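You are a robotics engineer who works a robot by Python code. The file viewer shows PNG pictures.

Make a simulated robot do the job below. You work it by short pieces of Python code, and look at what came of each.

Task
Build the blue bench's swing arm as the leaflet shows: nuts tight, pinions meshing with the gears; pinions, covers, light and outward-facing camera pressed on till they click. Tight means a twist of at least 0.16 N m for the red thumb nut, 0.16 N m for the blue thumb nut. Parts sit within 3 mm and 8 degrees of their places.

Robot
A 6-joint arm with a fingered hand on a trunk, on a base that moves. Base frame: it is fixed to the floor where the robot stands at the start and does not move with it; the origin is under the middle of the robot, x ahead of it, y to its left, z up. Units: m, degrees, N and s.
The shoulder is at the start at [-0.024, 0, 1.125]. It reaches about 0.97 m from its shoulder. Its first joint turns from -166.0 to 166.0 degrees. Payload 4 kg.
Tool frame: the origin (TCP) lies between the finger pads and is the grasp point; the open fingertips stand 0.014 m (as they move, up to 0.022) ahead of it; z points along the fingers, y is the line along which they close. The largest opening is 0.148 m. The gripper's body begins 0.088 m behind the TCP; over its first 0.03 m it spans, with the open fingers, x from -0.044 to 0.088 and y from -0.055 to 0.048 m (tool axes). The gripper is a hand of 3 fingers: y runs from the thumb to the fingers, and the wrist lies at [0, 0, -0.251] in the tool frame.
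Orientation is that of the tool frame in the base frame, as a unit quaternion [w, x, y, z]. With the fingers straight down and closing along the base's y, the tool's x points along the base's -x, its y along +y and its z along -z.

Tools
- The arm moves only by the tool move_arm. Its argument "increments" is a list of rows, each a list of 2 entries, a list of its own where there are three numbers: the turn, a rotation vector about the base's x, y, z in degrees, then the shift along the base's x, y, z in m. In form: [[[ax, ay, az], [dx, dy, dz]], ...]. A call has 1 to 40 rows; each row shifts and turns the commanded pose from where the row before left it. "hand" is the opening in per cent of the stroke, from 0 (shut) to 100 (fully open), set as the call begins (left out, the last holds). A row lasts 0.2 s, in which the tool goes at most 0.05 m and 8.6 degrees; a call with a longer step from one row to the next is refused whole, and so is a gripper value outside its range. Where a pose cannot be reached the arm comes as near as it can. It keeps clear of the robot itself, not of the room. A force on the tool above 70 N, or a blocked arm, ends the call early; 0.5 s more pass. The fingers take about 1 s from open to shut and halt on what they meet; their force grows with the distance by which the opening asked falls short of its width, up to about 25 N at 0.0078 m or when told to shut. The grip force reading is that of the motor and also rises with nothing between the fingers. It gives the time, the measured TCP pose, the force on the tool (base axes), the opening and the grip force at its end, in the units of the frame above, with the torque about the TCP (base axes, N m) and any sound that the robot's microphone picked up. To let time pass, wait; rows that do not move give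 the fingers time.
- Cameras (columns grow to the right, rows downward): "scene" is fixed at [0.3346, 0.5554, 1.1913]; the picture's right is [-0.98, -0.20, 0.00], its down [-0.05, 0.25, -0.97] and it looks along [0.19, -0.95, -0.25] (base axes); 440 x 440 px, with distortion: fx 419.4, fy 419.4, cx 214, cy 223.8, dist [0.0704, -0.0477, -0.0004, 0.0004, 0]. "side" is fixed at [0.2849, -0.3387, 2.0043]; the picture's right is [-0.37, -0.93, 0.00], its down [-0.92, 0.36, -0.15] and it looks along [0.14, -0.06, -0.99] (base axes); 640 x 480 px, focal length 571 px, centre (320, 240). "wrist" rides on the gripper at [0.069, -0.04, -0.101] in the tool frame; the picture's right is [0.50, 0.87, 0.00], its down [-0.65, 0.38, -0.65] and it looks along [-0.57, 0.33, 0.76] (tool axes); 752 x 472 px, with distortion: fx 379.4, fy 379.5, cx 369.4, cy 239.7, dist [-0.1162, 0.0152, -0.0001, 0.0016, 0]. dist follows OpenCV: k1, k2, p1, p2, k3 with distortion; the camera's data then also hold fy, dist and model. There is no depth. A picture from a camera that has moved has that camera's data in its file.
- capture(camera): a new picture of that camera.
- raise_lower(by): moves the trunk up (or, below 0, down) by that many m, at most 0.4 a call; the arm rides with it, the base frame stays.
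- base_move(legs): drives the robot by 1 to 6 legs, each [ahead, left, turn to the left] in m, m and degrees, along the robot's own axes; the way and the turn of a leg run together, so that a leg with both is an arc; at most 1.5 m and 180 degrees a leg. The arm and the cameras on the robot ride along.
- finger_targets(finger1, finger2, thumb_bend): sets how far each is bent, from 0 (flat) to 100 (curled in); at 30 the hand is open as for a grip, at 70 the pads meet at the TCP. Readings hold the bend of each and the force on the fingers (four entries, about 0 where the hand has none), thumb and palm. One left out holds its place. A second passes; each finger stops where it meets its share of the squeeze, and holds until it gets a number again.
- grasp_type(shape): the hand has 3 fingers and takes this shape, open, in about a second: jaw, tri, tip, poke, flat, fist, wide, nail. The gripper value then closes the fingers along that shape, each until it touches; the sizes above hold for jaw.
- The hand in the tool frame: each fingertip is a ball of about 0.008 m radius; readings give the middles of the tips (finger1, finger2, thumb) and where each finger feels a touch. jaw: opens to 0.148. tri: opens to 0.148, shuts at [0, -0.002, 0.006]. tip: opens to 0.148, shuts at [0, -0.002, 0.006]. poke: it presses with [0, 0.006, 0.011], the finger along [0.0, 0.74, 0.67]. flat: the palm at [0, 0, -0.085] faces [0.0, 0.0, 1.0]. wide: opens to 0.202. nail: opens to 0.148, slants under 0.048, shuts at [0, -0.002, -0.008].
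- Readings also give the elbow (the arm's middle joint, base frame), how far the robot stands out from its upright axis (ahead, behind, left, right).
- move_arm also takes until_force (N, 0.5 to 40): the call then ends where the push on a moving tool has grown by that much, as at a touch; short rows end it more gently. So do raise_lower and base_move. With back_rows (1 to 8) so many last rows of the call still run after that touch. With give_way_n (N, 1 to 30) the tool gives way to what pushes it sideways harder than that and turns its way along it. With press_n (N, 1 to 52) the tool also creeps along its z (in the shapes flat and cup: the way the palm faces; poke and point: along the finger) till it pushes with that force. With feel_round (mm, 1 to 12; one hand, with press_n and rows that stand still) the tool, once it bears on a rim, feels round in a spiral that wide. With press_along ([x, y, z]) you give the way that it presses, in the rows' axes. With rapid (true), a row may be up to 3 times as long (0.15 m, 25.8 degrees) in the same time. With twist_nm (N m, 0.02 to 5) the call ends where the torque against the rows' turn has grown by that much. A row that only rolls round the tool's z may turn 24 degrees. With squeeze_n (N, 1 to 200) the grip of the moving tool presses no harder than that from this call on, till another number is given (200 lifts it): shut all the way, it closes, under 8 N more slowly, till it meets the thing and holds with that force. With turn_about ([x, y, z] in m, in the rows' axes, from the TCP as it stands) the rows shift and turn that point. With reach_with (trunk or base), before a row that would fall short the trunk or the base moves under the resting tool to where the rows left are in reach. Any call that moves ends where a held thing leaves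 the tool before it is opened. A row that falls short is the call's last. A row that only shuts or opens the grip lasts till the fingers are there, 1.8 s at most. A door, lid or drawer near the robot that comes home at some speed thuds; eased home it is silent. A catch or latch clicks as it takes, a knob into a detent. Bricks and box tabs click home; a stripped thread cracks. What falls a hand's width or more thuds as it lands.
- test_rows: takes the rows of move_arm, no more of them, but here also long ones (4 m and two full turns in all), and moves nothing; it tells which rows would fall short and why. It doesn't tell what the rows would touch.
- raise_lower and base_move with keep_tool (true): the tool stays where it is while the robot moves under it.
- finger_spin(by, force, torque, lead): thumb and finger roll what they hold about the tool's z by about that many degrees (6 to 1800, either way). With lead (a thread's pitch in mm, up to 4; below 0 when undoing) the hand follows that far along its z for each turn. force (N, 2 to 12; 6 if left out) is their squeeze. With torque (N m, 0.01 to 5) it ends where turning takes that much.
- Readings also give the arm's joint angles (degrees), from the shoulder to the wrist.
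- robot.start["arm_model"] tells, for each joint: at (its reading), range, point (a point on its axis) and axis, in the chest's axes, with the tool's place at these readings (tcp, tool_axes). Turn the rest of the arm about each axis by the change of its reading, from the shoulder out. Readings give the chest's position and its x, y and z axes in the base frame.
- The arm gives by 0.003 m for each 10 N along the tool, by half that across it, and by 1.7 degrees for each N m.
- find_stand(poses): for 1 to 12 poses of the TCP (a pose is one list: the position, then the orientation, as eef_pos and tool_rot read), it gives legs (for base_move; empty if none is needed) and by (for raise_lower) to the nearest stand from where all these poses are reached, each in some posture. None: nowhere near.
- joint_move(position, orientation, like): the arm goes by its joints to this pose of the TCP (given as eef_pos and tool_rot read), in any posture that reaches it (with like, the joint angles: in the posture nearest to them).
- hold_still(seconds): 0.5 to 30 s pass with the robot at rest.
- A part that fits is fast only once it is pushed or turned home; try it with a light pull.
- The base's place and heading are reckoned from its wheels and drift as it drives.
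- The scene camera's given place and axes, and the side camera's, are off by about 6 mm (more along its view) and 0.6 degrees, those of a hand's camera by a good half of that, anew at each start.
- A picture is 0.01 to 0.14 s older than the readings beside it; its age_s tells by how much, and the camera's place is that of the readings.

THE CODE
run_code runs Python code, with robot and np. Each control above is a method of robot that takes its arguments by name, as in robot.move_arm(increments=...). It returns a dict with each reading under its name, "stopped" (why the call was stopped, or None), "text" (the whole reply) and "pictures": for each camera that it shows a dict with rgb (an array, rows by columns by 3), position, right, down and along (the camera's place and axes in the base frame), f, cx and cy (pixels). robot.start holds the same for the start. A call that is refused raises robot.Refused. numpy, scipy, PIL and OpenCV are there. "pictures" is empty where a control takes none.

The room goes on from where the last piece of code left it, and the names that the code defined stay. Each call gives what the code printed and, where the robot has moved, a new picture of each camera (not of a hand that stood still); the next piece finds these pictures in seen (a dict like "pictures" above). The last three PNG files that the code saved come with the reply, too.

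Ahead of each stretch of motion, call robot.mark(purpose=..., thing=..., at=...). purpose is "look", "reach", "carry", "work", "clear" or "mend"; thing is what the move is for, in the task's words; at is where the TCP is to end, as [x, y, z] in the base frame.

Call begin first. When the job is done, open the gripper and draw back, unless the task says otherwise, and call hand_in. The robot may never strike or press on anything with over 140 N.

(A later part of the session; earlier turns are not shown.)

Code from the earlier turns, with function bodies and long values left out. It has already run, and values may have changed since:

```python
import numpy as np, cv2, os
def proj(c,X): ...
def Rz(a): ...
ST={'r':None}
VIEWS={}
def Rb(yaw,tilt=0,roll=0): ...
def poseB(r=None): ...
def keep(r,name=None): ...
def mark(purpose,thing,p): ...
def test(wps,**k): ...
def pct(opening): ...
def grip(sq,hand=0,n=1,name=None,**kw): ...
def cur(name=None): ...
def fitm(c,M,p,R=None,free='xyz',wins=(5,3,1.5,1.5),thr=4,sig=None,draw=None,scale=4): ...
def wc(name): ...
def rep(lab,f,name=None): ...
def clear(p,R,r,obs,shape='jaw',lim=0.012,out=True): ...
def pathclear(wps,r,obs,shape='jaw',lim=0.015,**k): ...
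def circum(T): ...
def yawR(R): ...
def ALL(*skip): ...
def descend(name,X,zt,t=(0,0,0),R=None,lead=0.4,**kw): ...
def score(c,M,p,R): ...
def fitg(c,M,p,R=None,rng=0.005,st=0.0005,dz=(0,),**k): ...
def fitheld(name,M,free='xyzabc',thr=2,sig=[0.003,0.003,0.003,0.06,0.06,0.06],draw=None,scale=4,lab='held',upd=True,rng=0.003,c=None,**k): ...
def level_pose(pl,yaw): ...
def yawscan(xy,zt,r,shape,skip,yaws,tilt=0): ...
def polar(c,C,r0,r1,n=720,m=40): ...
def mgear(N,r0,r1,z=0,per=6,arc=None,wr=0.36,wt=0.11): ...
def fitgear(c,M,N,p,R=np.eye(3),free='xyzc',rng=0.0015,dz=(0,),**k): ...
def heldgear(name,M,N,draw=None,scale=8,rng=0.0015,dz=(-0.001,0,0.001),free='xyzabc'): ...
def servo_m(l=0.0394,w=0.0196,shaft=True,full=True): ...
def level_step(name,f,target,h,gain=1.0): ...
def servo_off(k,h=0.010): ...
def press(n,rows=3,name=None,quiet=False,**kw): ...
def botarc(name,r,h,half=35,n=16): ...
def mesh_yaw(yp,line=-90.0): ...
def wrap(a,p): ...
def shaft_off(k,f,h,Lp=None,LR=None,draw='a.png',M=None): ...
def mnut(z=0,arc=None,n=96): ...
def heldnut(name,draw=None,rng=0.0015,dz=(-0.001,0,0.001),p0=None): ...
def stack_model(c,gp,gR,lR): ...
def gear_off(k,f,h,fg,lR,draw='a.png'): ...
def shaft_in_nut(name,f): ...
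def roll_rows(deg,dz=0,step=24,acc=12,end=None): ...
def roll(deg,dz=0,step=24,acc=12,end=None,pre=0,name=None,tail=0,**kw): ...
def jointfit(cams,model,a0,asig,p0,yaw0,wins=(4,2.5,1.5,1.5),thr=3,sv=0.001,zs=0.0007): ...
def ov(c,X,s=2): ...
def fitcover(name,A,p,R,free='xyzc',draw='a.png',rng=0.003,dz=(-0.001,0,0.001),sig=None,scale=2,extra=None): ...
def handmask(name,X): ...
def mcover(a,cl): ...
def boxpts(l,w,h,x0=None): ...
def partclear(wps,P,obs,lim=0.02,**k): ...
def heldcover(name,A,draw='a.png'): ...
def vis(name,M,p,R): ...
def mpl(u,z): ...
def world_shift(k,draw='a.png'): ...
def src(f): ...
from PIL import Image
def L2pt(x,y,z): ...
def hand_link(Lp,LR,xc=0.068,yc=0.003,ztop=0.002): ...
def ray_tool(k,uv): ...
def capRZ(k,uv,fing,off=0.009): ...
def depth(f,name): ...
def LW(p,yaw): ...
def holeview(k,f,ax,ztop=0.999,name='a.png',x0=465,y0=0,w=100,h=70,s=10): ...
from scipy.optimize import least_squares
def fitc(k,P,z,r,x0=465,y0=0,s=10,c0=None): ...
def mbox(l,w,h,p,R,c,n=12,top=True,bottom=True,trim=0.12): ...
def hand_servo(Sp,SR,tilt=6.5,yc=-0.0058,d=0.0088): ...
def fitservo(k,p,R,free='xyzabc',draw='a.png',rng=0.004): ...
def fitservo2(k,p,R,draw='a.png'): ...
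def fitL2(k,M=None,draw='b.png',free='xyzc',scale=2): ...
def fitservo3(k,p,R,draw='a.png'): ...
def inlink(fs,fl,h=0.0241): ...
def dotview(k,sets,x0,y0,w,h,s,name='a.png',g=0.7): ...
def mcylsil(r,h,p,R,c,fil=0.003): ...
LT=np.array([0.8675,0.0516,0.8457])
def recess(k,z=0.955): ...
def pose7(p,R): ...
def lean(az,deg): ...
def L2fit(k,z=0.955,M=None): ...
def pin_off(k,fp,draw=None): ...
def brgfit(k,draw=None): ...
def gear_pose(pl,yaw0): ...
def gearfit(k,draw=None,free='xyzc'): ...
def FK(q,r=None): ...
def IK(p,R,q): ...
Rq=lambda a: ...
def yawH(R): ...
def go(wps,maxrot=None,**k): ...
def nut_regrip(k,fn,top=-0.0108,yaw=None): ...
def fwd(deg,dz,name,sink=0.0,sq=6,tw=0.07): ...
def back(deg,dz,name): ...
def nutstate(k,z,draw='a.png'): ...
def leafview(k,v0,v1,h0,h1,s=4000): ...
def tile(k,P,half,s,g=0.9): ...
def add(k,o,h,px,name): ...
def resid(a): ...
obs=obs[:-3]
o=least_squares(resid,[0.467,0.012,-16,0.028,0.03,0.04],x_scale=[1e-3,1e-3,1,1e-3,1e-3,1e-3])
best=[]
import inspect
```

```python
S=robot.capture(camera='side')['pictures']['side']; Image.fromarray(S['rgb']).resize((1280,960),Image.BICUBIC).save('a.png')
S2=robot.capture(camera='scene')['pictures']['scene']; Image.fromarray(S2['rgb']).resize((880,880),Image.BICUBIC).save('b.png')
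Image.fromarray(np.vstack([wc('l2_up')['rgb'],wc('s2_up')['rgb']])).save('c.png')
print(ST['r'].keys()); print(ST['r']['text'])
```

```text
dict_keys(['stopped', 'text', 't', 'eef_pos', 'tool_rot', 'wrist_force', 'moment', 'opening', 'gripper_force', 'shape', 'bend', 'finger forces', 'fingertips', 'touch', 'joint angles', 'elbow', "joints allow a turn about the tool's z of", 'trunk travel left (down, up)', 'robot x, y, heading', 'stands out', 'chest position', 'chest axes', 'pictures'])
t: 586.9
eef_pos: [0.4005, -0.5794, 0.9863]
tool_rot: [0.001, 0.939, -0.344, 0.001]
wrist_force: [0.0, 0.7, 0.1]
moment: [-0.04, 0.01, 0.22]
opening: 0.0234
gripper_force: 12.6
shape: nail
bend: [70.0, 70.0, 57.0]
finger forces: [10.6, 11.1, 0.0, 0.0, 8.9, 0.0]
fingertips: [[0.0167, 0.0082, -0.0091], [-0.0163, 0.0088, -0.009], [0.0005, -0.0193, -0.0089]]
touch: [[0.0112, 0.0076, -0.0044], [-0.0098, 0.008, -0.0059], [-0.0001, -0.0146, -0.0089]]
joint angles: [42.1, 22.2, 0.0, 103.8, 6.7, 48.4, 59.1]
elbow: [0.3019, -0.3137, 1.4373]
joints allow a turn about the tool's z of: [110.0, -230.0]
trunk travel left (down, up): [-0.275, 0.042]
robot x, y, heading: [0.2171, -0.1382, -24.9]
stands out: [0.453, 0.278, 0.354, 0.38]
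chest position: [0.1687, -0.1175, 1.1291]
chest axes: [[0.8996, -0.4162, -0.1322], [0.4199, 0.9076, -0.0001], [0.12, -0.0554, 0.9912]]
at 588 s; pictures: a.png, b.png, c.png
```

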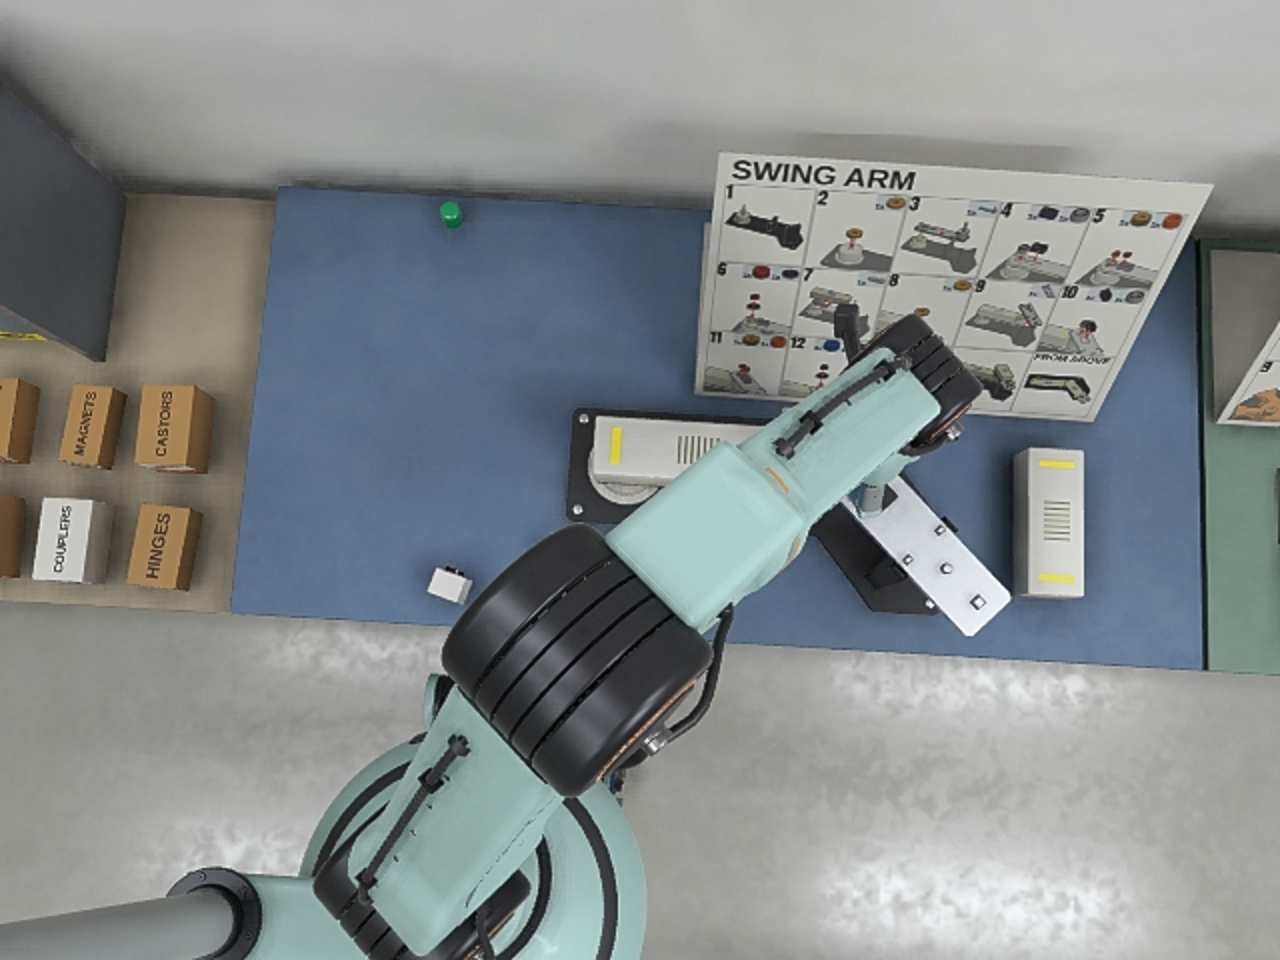

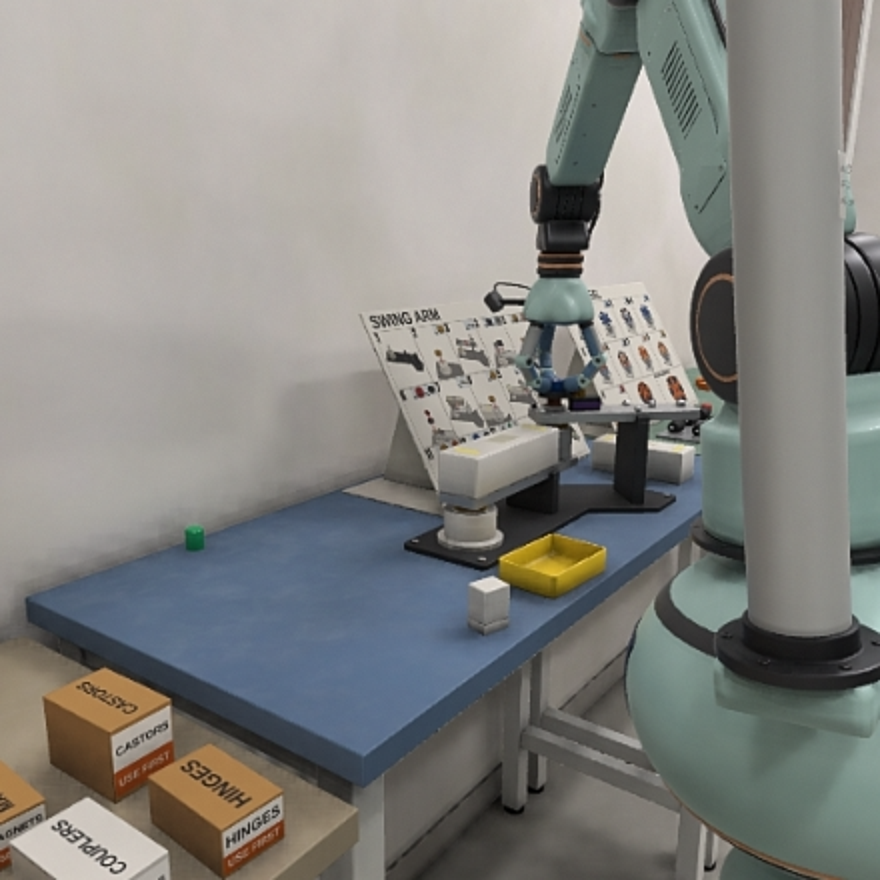

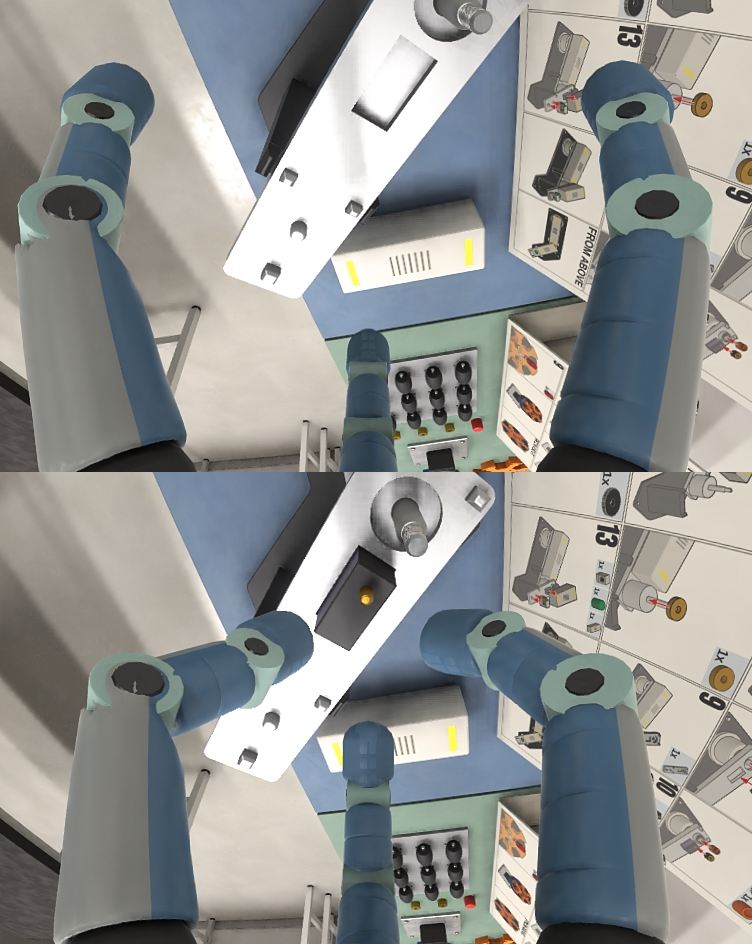

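```python
def rotcrop(k,x0,y0,x1,y1,s,rot=0):
    im=Image.fromarray(wc(k)['rgb'][y0:y1,x0:x1]).resize((int((x1-x0)*s),int((y1-y0)*s)),Image.BICUBIC)
    return im.rotate(rot,expand=True)
rotcrop('l2_up',510,0,660,300,4,90).save('a.png')
A=rotcrop('l2_up',210,150,390,310,4); B=rotcrop('s2_up',190,170,370,330,4)
im=Image.new('RGB',(1440,640)); im.paste(A,(0,0)); im.paste(B,(720,0)); im.save('b.png')
ks=['l2_hov','l2_pre','l2_dn','l2_h','l2_s','m_o']
im=np.vstack([np.hstack([wc(k)['rgb'] for k in ks[i:i+2]]) for i in (0,2,4)]); Image.fromarray(im).save('c.png')
```

```text
at 588 s; pictures: a.png, b.png, c.png
```

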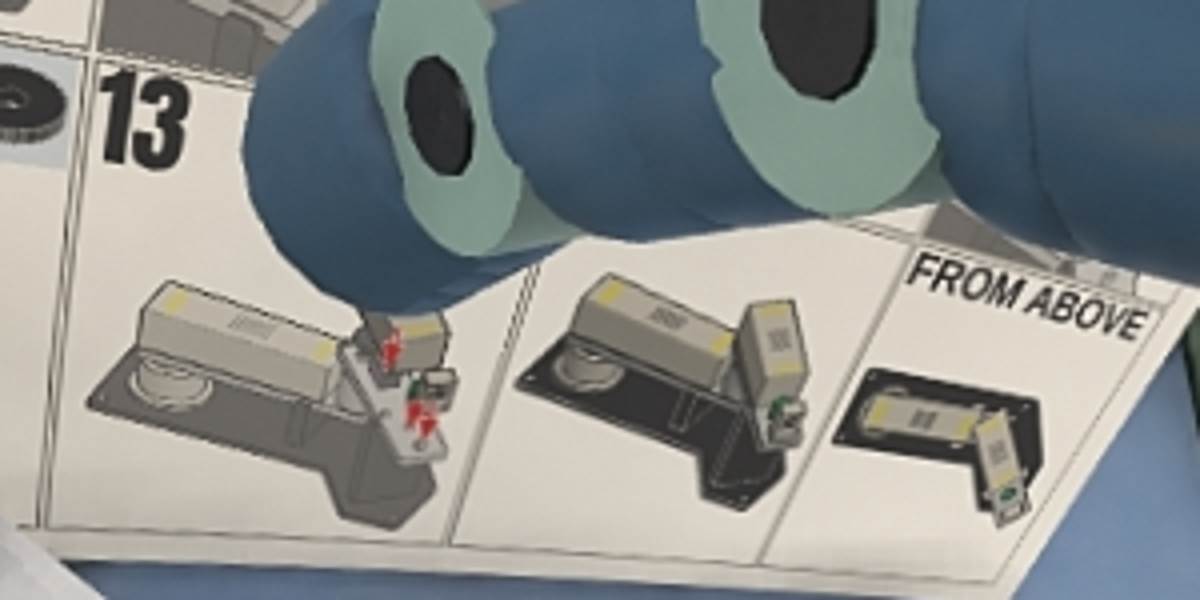

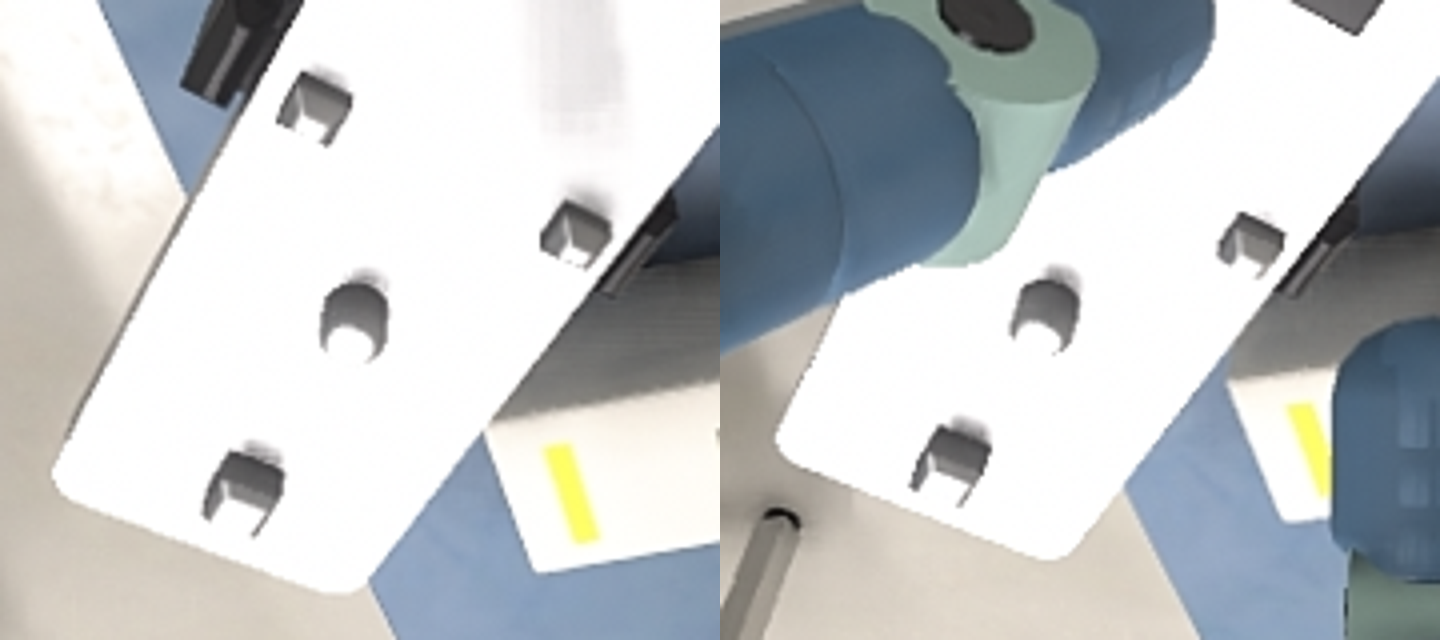

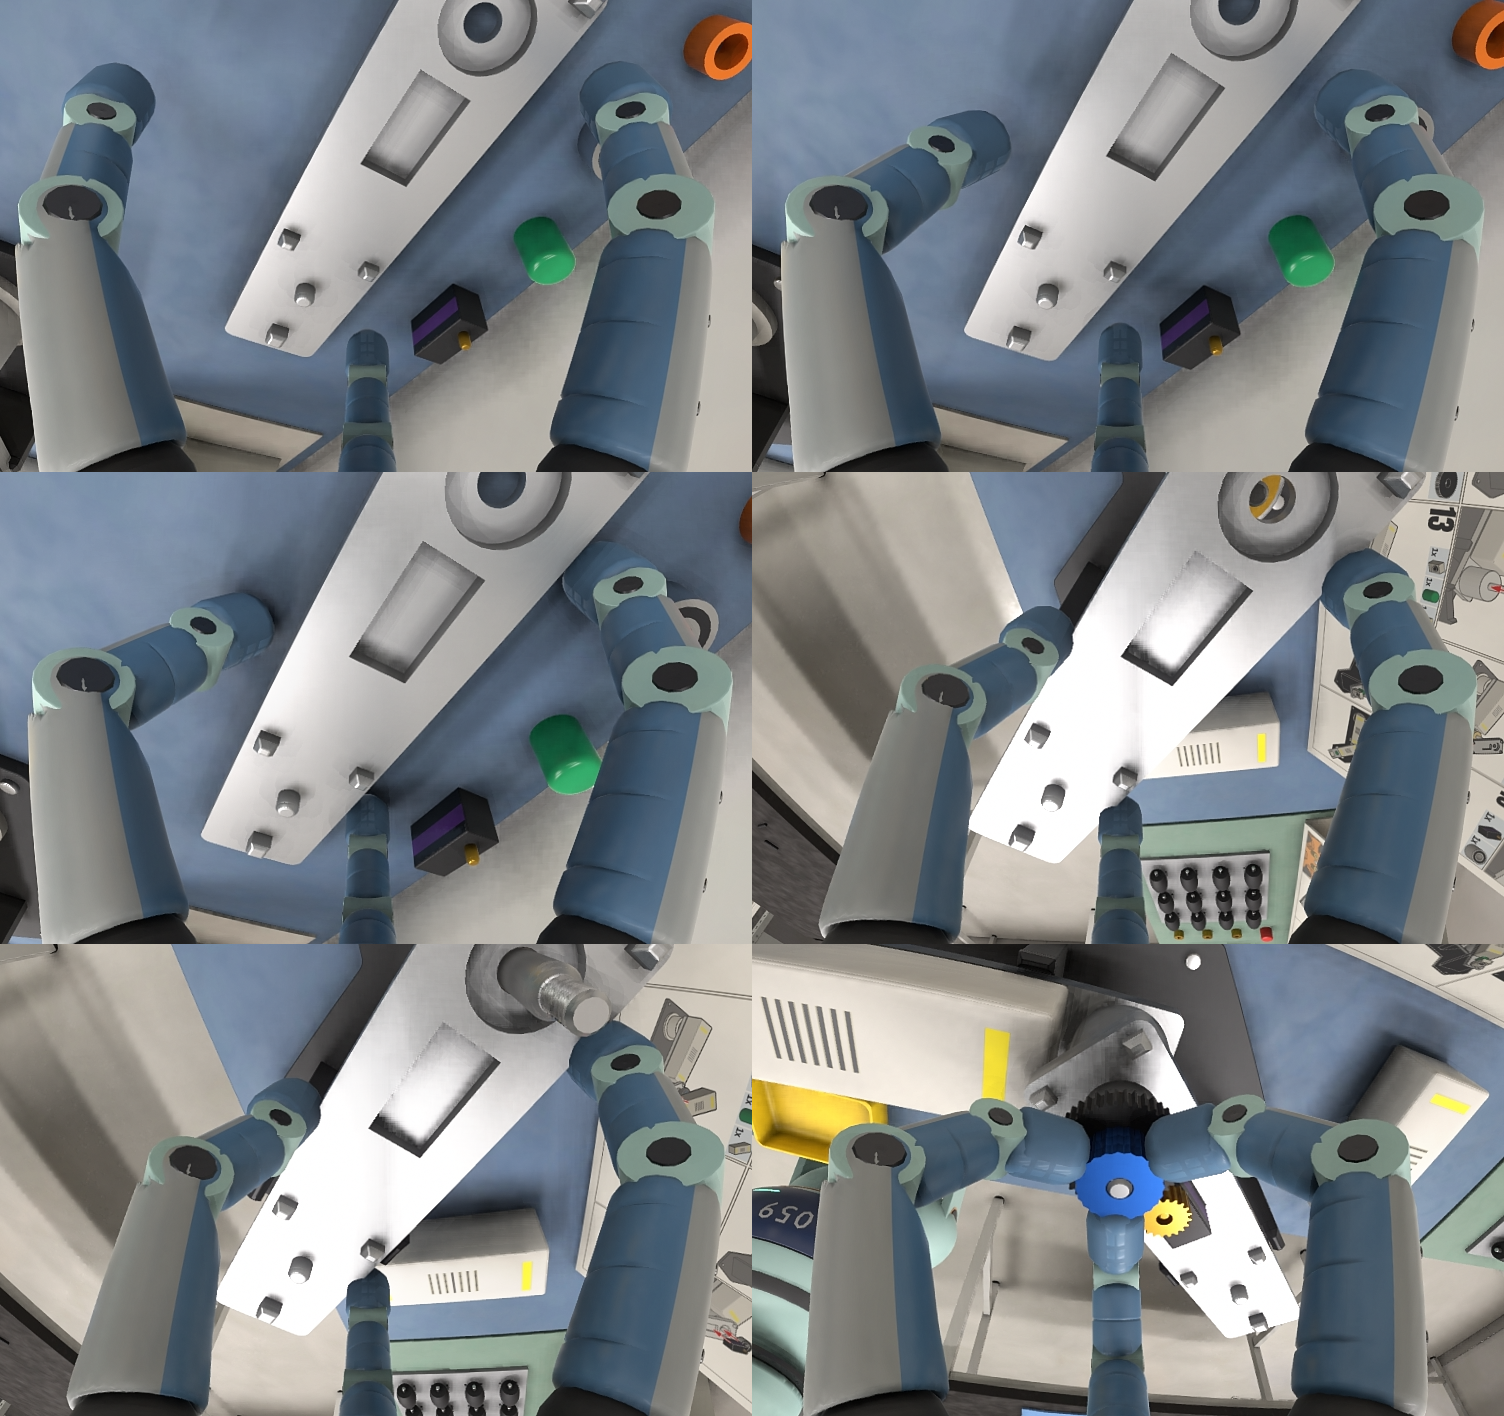

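```python
def studpts(xl=0.139,xc=0.180,xf=0.111,r=0.004,a=0.004,h=0.008):
    P=[]
    for t in np.linspace(0,2*np.pi,16,endpoint=False): P.append((xl+r*np.cos(t),r*np.sin(t),0))
    P.append((xl,0,h))
    for s in (1,-1):
        for t in (1,-1):
            P.append((xc+s*a,t*a,0))
            for q in (1,-1): P.append((xf+s*0.0035,q*0.0203+t*0.0035,0))
    P.append((xc,0,h)); P+= [(xf,0.0203,h),(xf,-0.0203,h)]
    return np.array(P)
ims=[]
for k in ['l2_up','s2_up','m_o']:
    f=L2fit(k); print(k,f['p'].round(4),round(yawR(f['R']),2))
    P=studpts()@f['R'].T+f['p']
    q=proj(wc(k),f['p']+f['R']@[0.145,0,0.003]); q=np.array(q).ravel()[:2].astype(int)
    x0=q[0]-75; y0=q[1]-70
    ims.append(dotview(k,[(P,(255,0,0))],x0,y0,150,140,5,name=None,g=1.5))
    print(x0,y0)
Image.fromarray(np.hstack(ims[:2])).save('a.png'); Image.fromarray(ims[2]).save('b.png')
```

```text
l2_up [ 0.6075 -0.3575  0.955 ] -133.91
219 164
s2_up [ 0.608  -0.3576  0.955 ] -133.84
193 183
m_o [ 0.6063 -0.3571  0.955 ] -134.71
412 281
at 588 s; pictures: a.png, b.png
```

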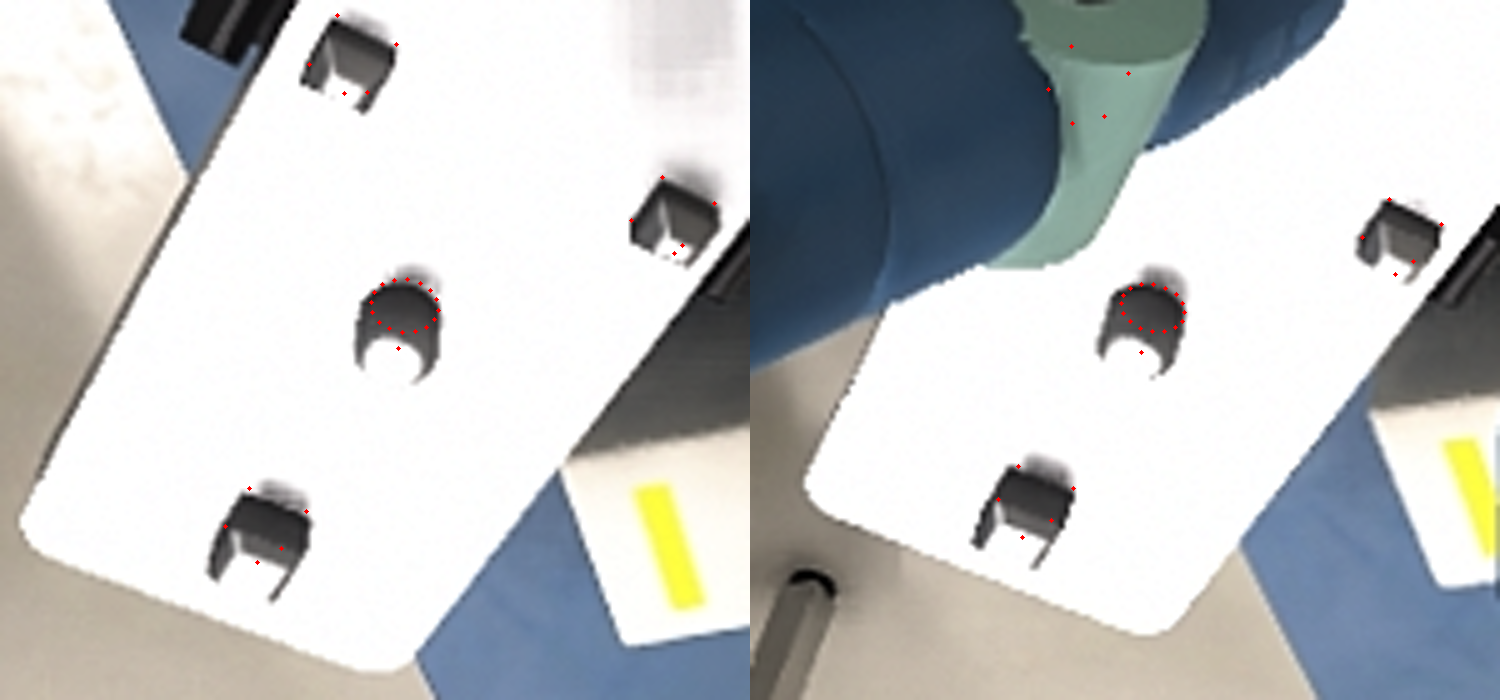

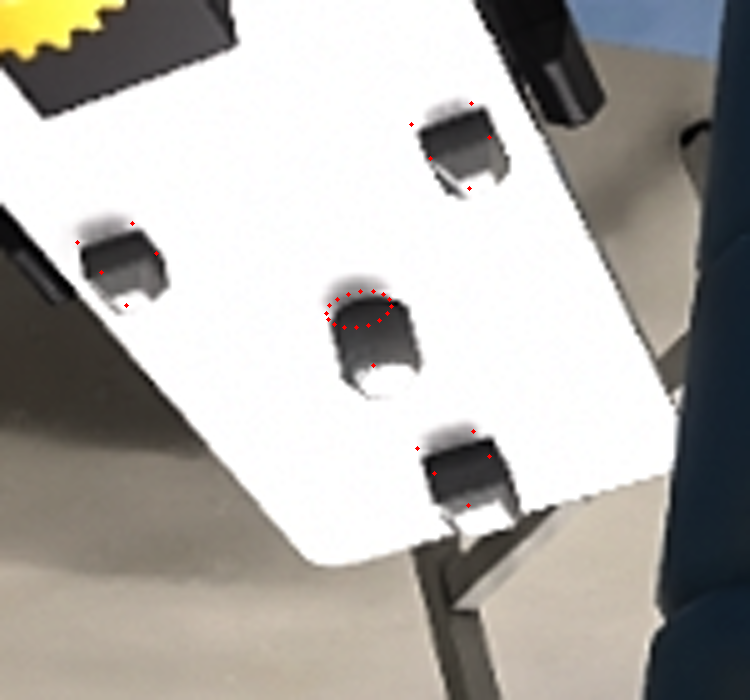

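```python
from scipy.optimize import least_squares
F2={k:L2fit(k) for k in ['l2_up','s2_up','m_o']}
ob={'round':{'l2_up':(297.4,236.0),'s2_up':(270,255),'m_o':(489.2,357.4)},'sq':{'l2_up':(268.2,280.4),'s2_up':(245.2,293.4),'m_o':(508.2,386.2)}}
for n,o in ob.items():
    def res(x): return np.concatenate([np.array(proj(wc(k),F2[k]['p']+F2[k]['R']@x)).ravel()[:2]+0.5-np.array(v) for k,v in o.items()])
    s=least_squares(res,[0.15,0,0.009],x_scale=0.001); print(n,(s.x*1000).round(1),s.fun.round(1))
    s=least_squares(lambda y:res(np.array([y[0],y[1],0.010])),[0.15,0],x_scale=0.001); print(n,'h10',(s.x*1000).round(1),s.fun.round(1))
def studpts2(xl=0.1405,xc=0.182,r=0.0047,a=0.0046,h=0.010):
    P=[]
    for t in np.linspace(0,2*np.pi,20,endpoint=False): P.append((xl+r*np.cos(t),r*np.sin(t),0)); P.append((xl+(r-0.0012)*np.cos(t),(r-0.0012)*np.sin(t),h))
    for s in (1,-1):
        for t in (1,-1):
            P.append((xc+s*a,t*a,0)); P.append((xc+s*(a-0.0013),t*(a-0.0013),h))
    return np.array(P)
ims=[]
for k in ['l2_up','s2_up','m_o']:
    f=F2[k]
    P=studpts2()@f['R'].T+f['p']
    q=proj(wc(k),f['p']+f['R']@[0.16,0,0.005]); q=np.array(q).ravel()[:2].astype(int)
    ims.append(dotview(k,[(P,(255,0,0))],q[0]-32,q[1]-45,64,90,8,name=None,g=1.5))
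Image.fromarray(np.hstack(ims)).save('a.png')
```

```text
round [140.4   0.1   9. ] [ 0.3  0.5  0.1  1.  -1.3 -0.8]
round h10 [139.4  -0. ] [ 0.7  0.5  0.3  1.1 -1.6 -0. ]
sq [182.9  -0.1   9.2] [ 0.1  0.3  0.3  0.9 -0.9 -0.6]
sq h10 [182.   -0.1] [ 0.4  0.2  0.4  0.9 -1.2 -0.1]
at 588 s; pictures: a.png
```

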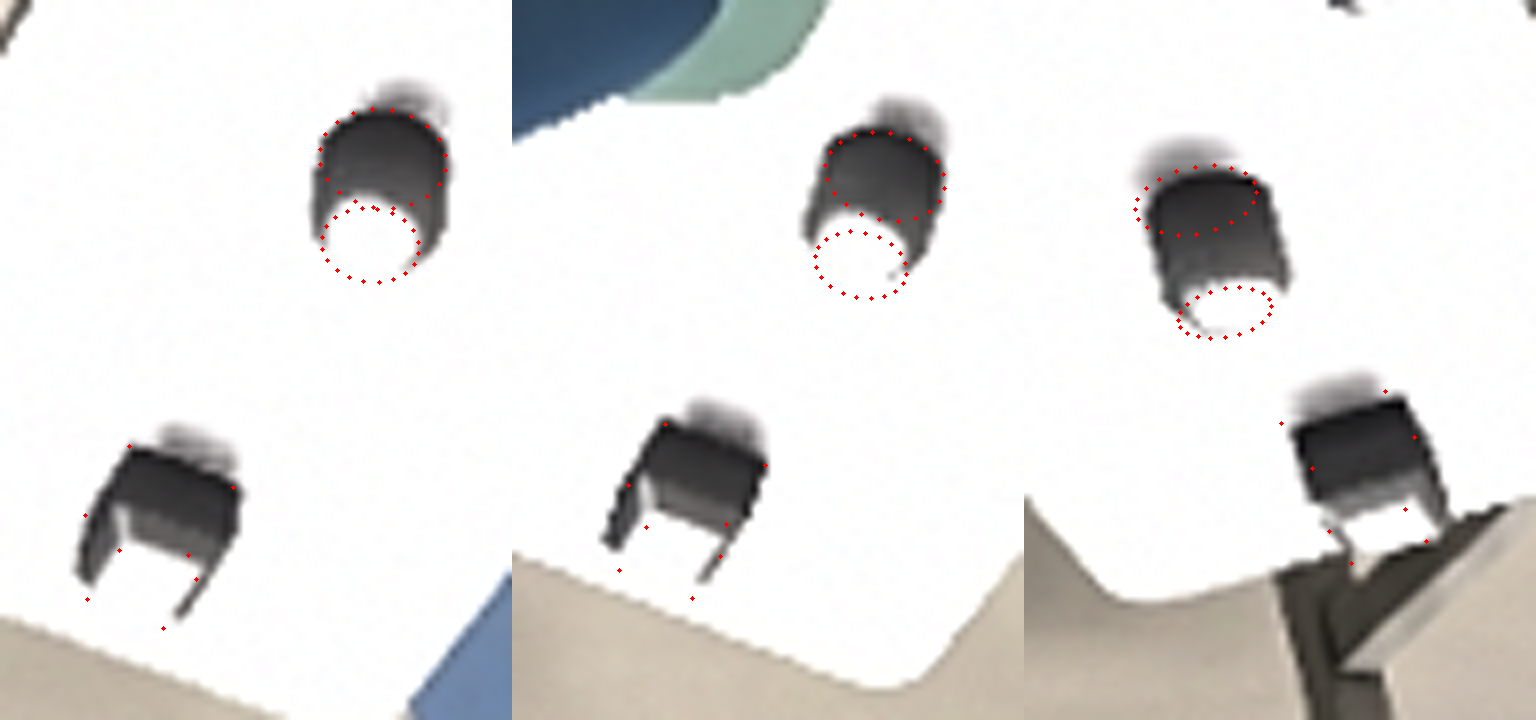

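```python
XL,XC=0.1405,0.1825
for k in ['o2_hov','o2_dn','o2_g','o2_l','o2_h','o2_s','p2_hov','p2_dn','p2_g','p2_h','p2_i','p2_s']:
    p,R=cur(k); print(k,p.round(4),'yaw',round(yawH(R),1),'z',R[:,2].round(3),np.round(np.array(VIEWS[k]['tips'])*1000,1).tolist())
print(LT, pct(0.034),pct(0.04))
print(ST['cmd'][0],yawH(ST['cmd'][1]))
print(Rb(-88,6).round(3))
for t in (4,5,6,7):
    print('tilt',t); clear(np.array([LT[0],LT[1],0.838]),Rb(-88,t),0.026,ALL('light'),'tip',0.02)
```

```text
o2_hov [0.8562 0.1552 0.8639] yaw -89.7 z [ 0.064 -0.004 -0.998] [[18.0, 11.2, 5.9], [-18.7, 11.6, 6.7], [0.1, -22.0, 5.8]]
o2_dn [0.8589 0.1537 0.8363] yaw -89.8 z [ 0.066 -0.002 -0.998] [[18.0, 11.2, 5.9], [-18.7, 11.6, 6.7], [-0.4, -21.0, 5.6]]
o2_g [0.86   0.1535 0.8362] yaw -89.8 z [ 0.064 -0.002 -0.998] [[12.5, 7.0, 4.5], [-12.7, 6.9, 4.0], [0.5, -16.6, 5.6]]
o2_l [0.8564 0.1553 0.8535] yaw -89.8 z [ 0.066 -0.002 -0.998] [[13.5, 7.0, 5.6], [-12.7, 6.9, 4.0], [0.5, -16.6, 5.6]]
o2_h [ 0.6088 -0.3561  1.0193] yaw -103.6 z [ 0.025  0.012 -1.   ] [[12.5, 6.9, 5.7], [-13.5, 5.1, 6.5], [-0.1, -17.2, 5.2]]
o2_s [ 0.6107 -0.3569  0.9792] yaw -103.5 z [ 0.028 -0.016 -0.999] [[12.8, 5.7, 4.9], [-13.6, 5.2, 4.8], [-0.1, -17.2, 5.2]]
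p2_hov [0.4822 0.0944 0.8642] yaw -86.1 z [-0.002 -0.004 -1.   ] [[19.8, 11.0, 5.9], [-20.0, 11.1, 5.9], [0.1, -22.7, 5.7]]
p2_dn [0.4788 0.092  0.8362] yaw -85.6 z [-0.018 -0.009 -1.   ] [[19.6, 11.6, 5.4], [-20.0, 11.3, 5.9], [0.1, -22.7, 5.7]]
p2_g [0.4792 0.0919 0.8334] yaw -85.7 z [-0.016 -0.009 -1.   ] [[12.9, 7.9, 4.4], [-11.8, 7.1, 5.6], [1.0, -14.5, 6.3]]
p2_h [ 0.5857 -0.3801  1.0041] yaw -163.6 z [ 0.002  0.02  -1.   ] [[12.9, 7.9, 4.4], [-12.4, 6.5, 5.6], [0.1, -14.3, 5.2]]
p2_i [ 0.5865 -0.3789  0.9895] yaw -163.5 z [ 0.001  0.006 -1.   ] [[12.9, 7.9, 4.4], [-13.3, 7.1, 5.0], [0.1, -14.3, 5.2]]
p2_s [ 0.5849 -0.3791  0.9888] yaw -163.5 z [ 0.002  0.002 -1.   ] [[11.8, 5.9, 5.3], [-13.3, 7.1, 5.0], [0.1, -12.8, 5.2]]
[0.8675 0.0516 0.8457] 22.972972972972975 27.027027027027028
[ 0.607  -0.3565  0.9862] 164.6042677632721
[[-0.035  0.994  0.105]
 [ 0.999  0.035  0.   ]
 [-0.004  0.104 -0.995]]
tilt 4
   clr wall:wrist -1.0 bench:thtip 1.9
tilt 5
   clr bench:thtip 1.5 wall:wrist 3.4
tilt 6
   clr bench:thtip 1.0 wall:f2mid 7.1
tilt 7
   clr bench:thtip 0.6 wall:f2mid 7.9
at 588 s; pictures: none, as the robot has not moved
```

```python
p0,R0=ST['cmd']
pu=np.array([p0[0],p0[1],1.035])
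print(test([(pu,R0)]))
mark('clear','blue thumb nut',pu)
r=grip(13,hand=pct(0.035),n=2)
r=go([(pu,R0)],name='m_up')
Image.fromarray(wc('m_up')['rgb']).save('a.png')
```

```text
4 every row is in reach
fingertips at the last pose, as now bent (base frame): [[0.408, -0.596, 1.044], [0.382, -0.574, 1.044], [0.412, -0.565, 1.044]]
None
t 589.7 p [ 0.6073 -0.3565  0.9862] yaw 164.4 z [ 0.    -0.002 -1.   ] F [ 0.3  0.3 -0.1] M [-0.04  0.02  0.03] open 0.0352 gf 0.1 stop None
   ff [0.1, 0.0, 0.1, 0.0, 0.0, 0.1] tips [[0.022, 0.0112, -0.008], [-0.0211, 0.012, -0.009], [0.0002, -0.0261, -0.0091]] q [42.1, 22.2, 0.0, 103.7, 6.7, 48.5, 59.5]
   > mean force: [0.09, -0.18, 0.17]
   > joints allow a turn about the tool's z of: [110.0, -230.0]
t 591.0 p [ 0.6062 -0.3565  1.0368] yaw 164.4 z [ 0.002 -0.002 -1.   ] F [-0.1  0.   0.2] M [ 0.01  0.02 -0.01] open 0.0352 gf 0.0 stop None
   ff [0.0, 0.1, 0.0, 0.1, 0.0, 0.0] tips [[0.0216, 0.0135, -0.0076], [-0.0214, 0.0128, -0.0091], [0.0002, -0.0261, -0.0091]] q [42.7, 18.3, 0.0, 100.7, 6.2, 55.5, 59.9]
   > joints allow a turn about the tool's z of: [110.0, -230.0]
   read-cmd mm [-0.8 -0.   1.8]
at 591 s; pictures: scene, wrist, side, a.png
```

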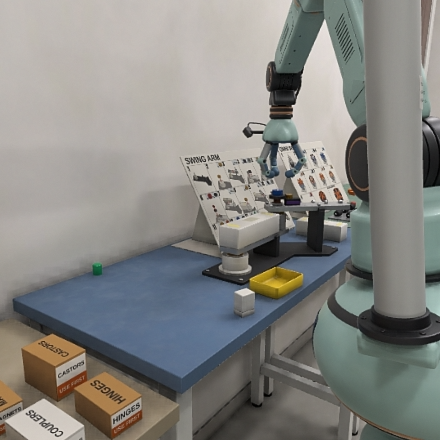

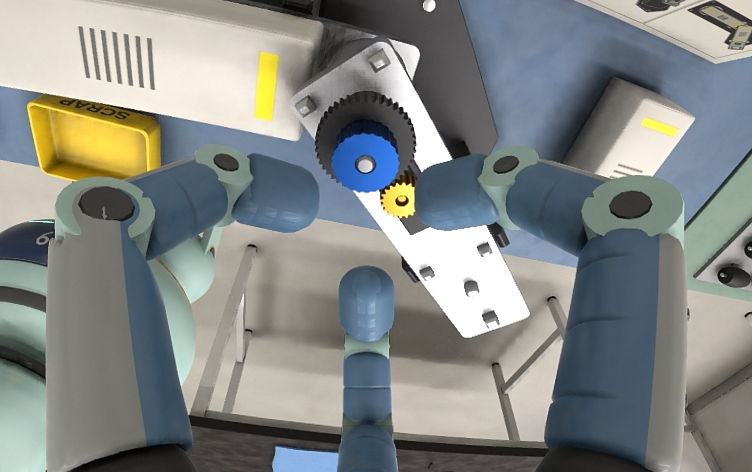

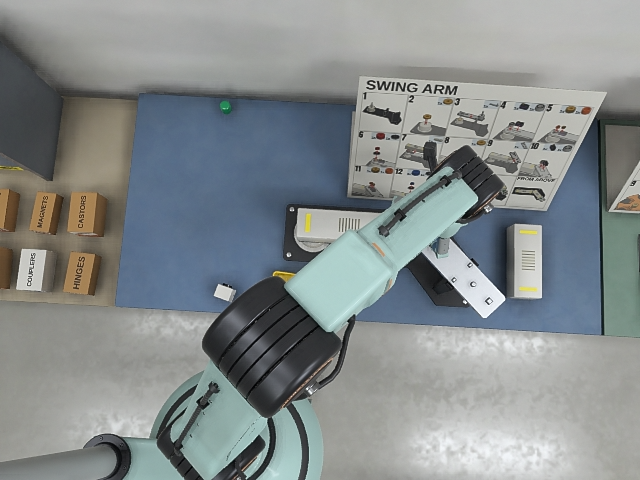

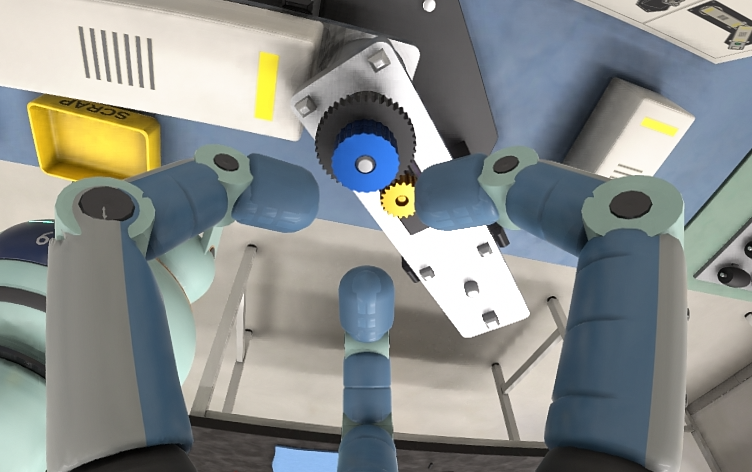

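```python
f=fitL2('m_up',free='xyc'); print(f['p'],yawR(f['R']))
f2=L2fit('m_up'); print(f2['p'],yawR(f2['R']))
P=studpts2(XL,XC,h=0.009)@f['R'].T+f['p']
dotview('m_up',[(P,(255,0,0))],400,220,150,130,6,name='a.png',g=1.5)
hov=np.array([LT[0]-0.003,LT[1],0.868]); Rl_=Rb(-88,6)
wps=[(np.array([0.625,-0.20,1.04]),Rb(-160,0)),(np.array([0.80,0.03,0.93]),Rb(-92,5)),(hov+[-0.003,0,0.02],Rl_),(hov,Rl_)]
test(wps); pathclear(wps,0.082,{k:v for k,v in ALL().items() if k!='wall'},'tip',0.02); print('--'); pathclear(wps,0.0245,ALL(),'tip',0.02)
clear(ST['cmd'][0],ST['cmd'][1],0.082,ALL(),'tip',0.04)
```

```text
link2 p [ 0.6078 -0.3561  0.9555] yaw -134.70 n [0. 0. 1.] q 0.57 rms 0.29
[ 0.6078 -0.3561  0.9555] -134.69735348185714
[ 0.6075 -0.3561  0.955 ] -134.6895400999622
19 every row is in reach
fingertips at the last pose, as now bent (base frame): [[0.826, -0.302, 0.878], [0.809, -0.342, 0.879], [0.782, -0.307, 0.875]]
--
   path wall wrist 10.7 [0.864 0.052 0.868]
   path light thtip 13.6 [0.864 0.052 0.868]
   path nut2 f1tip 19.3 [ 0.609 -0.343  1.035]
   clr
at 591 s; pictures: scene, wrist, side, b.png, a.png
```

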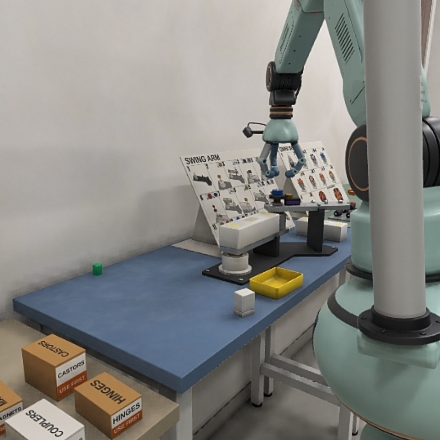

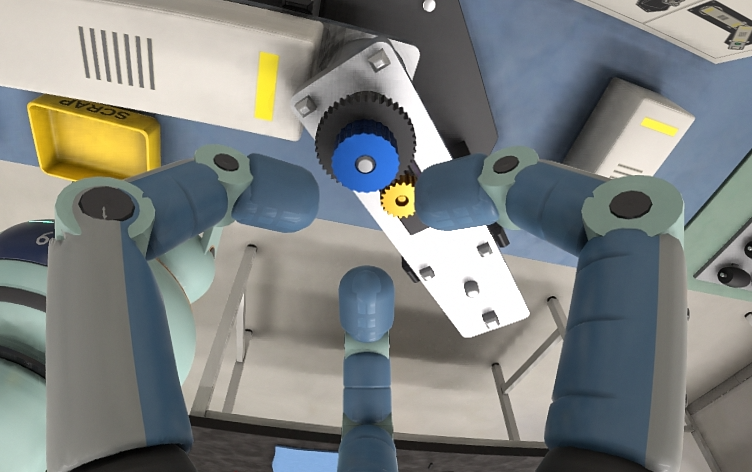

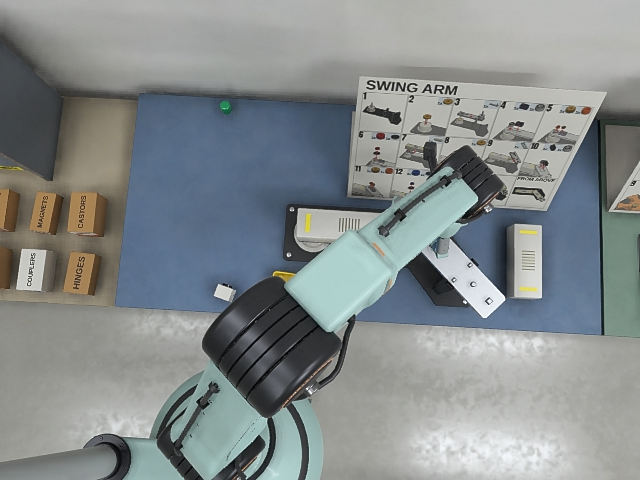

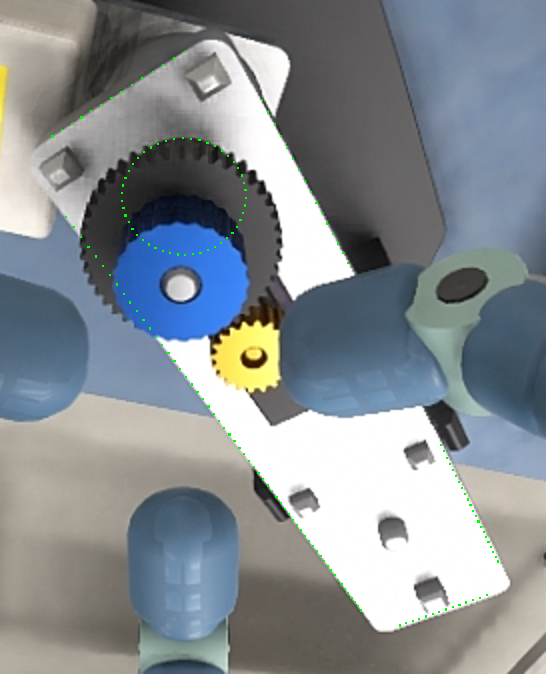

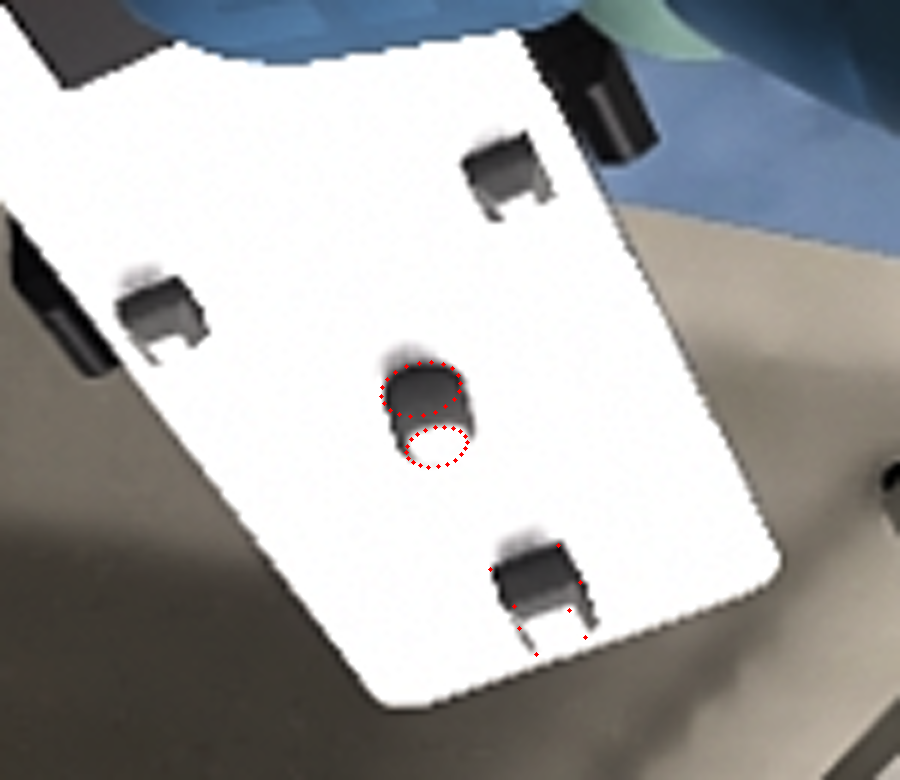

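```python
L2sR=Rz(-134.6); L2s=np.array([0.6076,-0.3563,0.9545]); exl,eyl=L2sR[:,0].copy(),L2sR[:,1].copy()
mark('reach','light',np.array([LT[0],LT[1],0.8395]))
r=robot.grasp_type(shape='tip'); keep(r)
r=go(wps,maxrot=120,name='t_hov',hand=pct(0.034))
c=wc('t_hov')
f=fitg(c,mcylsil(0.0105,0.026,np.array(LT),np.eye(3),c),np.array([LT[0],LT[1],0.846]),free='xy',thr=3,draw='a.png',scale=5); rep('light',f,'t_hov')
```

```text
t 596.3 p [0.8637 0.0535 0.8695] yaw -88.1 z [ 0.101 -0.003 -0.995] F [-0.1  1.1  0.5] M [-0.01  0.02  0.04] open 0.0342 gf 0.1 stop None
   ff [0.0, 0.1, 0.0, 0.0, 0.0, 0.0] tips [[0.022, 0.0135, 0.0055], [-0.0211, 0.0121, 0.0059], [0.0005, -0.0247, 0.0061]] q [-8.4, 46.6, 0.0, 76.4, -3.2, 43.9, 8.7]
   > joints allow a turn about the tool's z of: [160.0, -180.0]
   read-cmd mm [-0.8  1.9  1.5]
   light p [0.8684 0.052  0.846 ] yaw 0.00 n [0. 0. 1.] q 0.81 rms 0.35 tool mm [-1.63  0.24 23.4 ]
at 596 s; pictures: scene, wrist, side, a.png
```

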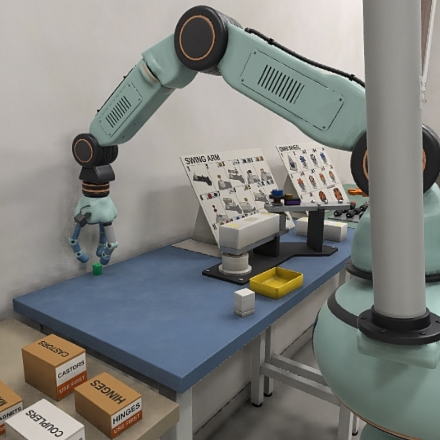

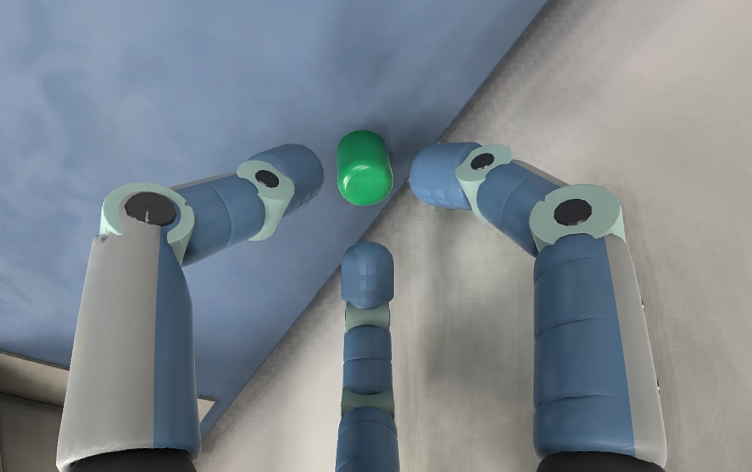

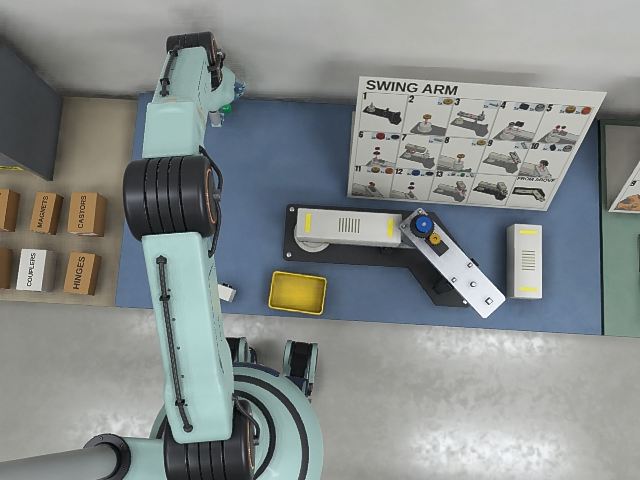

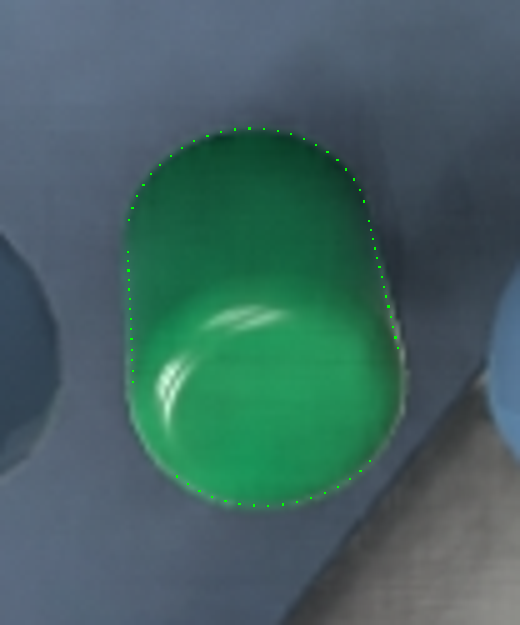

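```python
LT=f['p'].copy()
wps=descend('t_hov',LT,0.8395,t=(0,-0.001,0.006))
print([w[0].round(4) for w in wps]); test(wps); pathclear(wps,0.025,ALL(),'tip',0.01)
r=go(wps,name='t_dn',until_force=3)
c=wc('t_dn')
f=fitg(c,vis('t_dn',mcylsil(0.0105,0.026,np.array(LT),np.eye(3),c),LT,np.eye(3)),LT,free='xy',thr=3,draw='a.png',scale=5); rep('light',f,'t_dn')
print(cur('t_dn')[0])
```

```text
[array([0.8675, 0.0499, 0.8561]), array([0.8675, 0.0499, 0.8383])]
3 every row is in reach
fingertips at the last pose, as now bent (base frame): [[0.829, -0.305, 0.834], [0.811, -0.344, 0.834], [0.786, -0.311, 0.83]]
   path bench thtip 1.4 [0.868 0.05  0.838]
   path light f1tip 5.6 [0.868 0.05  0.849]
   path wall f2mid 7.6 [0.868 0.05  0.849]
t 597.9 p [0.8672 0.049  0.8379] yaw -88.1 z [ 0.101 -0.003 -0.995] F [-1.  -0.4 -0.5] M [-0.01 -0.02 -0.03] open 0.0342 gf 0.2 stop None
   ff [0.0, 0.1, 0.0, 0.0, 0.0, 0.1] tips [[0.022, 0.0135, 0.0055], [-0.0211, 0.0121, 0.0059], [0.0005, -0.0247, 0.0061]] q [-8.0, 49.9, 0.0, 75.3, -3.2, 41.5, 8.4]
   > joints allow a turn about the tool's z of: [160.0, -180.0]
   read-cmd mm [-0.3 -1.  -0.4]
   light p [0.8672 0.0519 0.846 ] yaw 0.00 n [0. 0. 1.] q 0.91 rms 0.27 tool mm [ 0.89  0.38 -7.32]
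[0.8676 0.0509 0.8387]
at 598 s; pictures: scene, wrist, side, a.png
```

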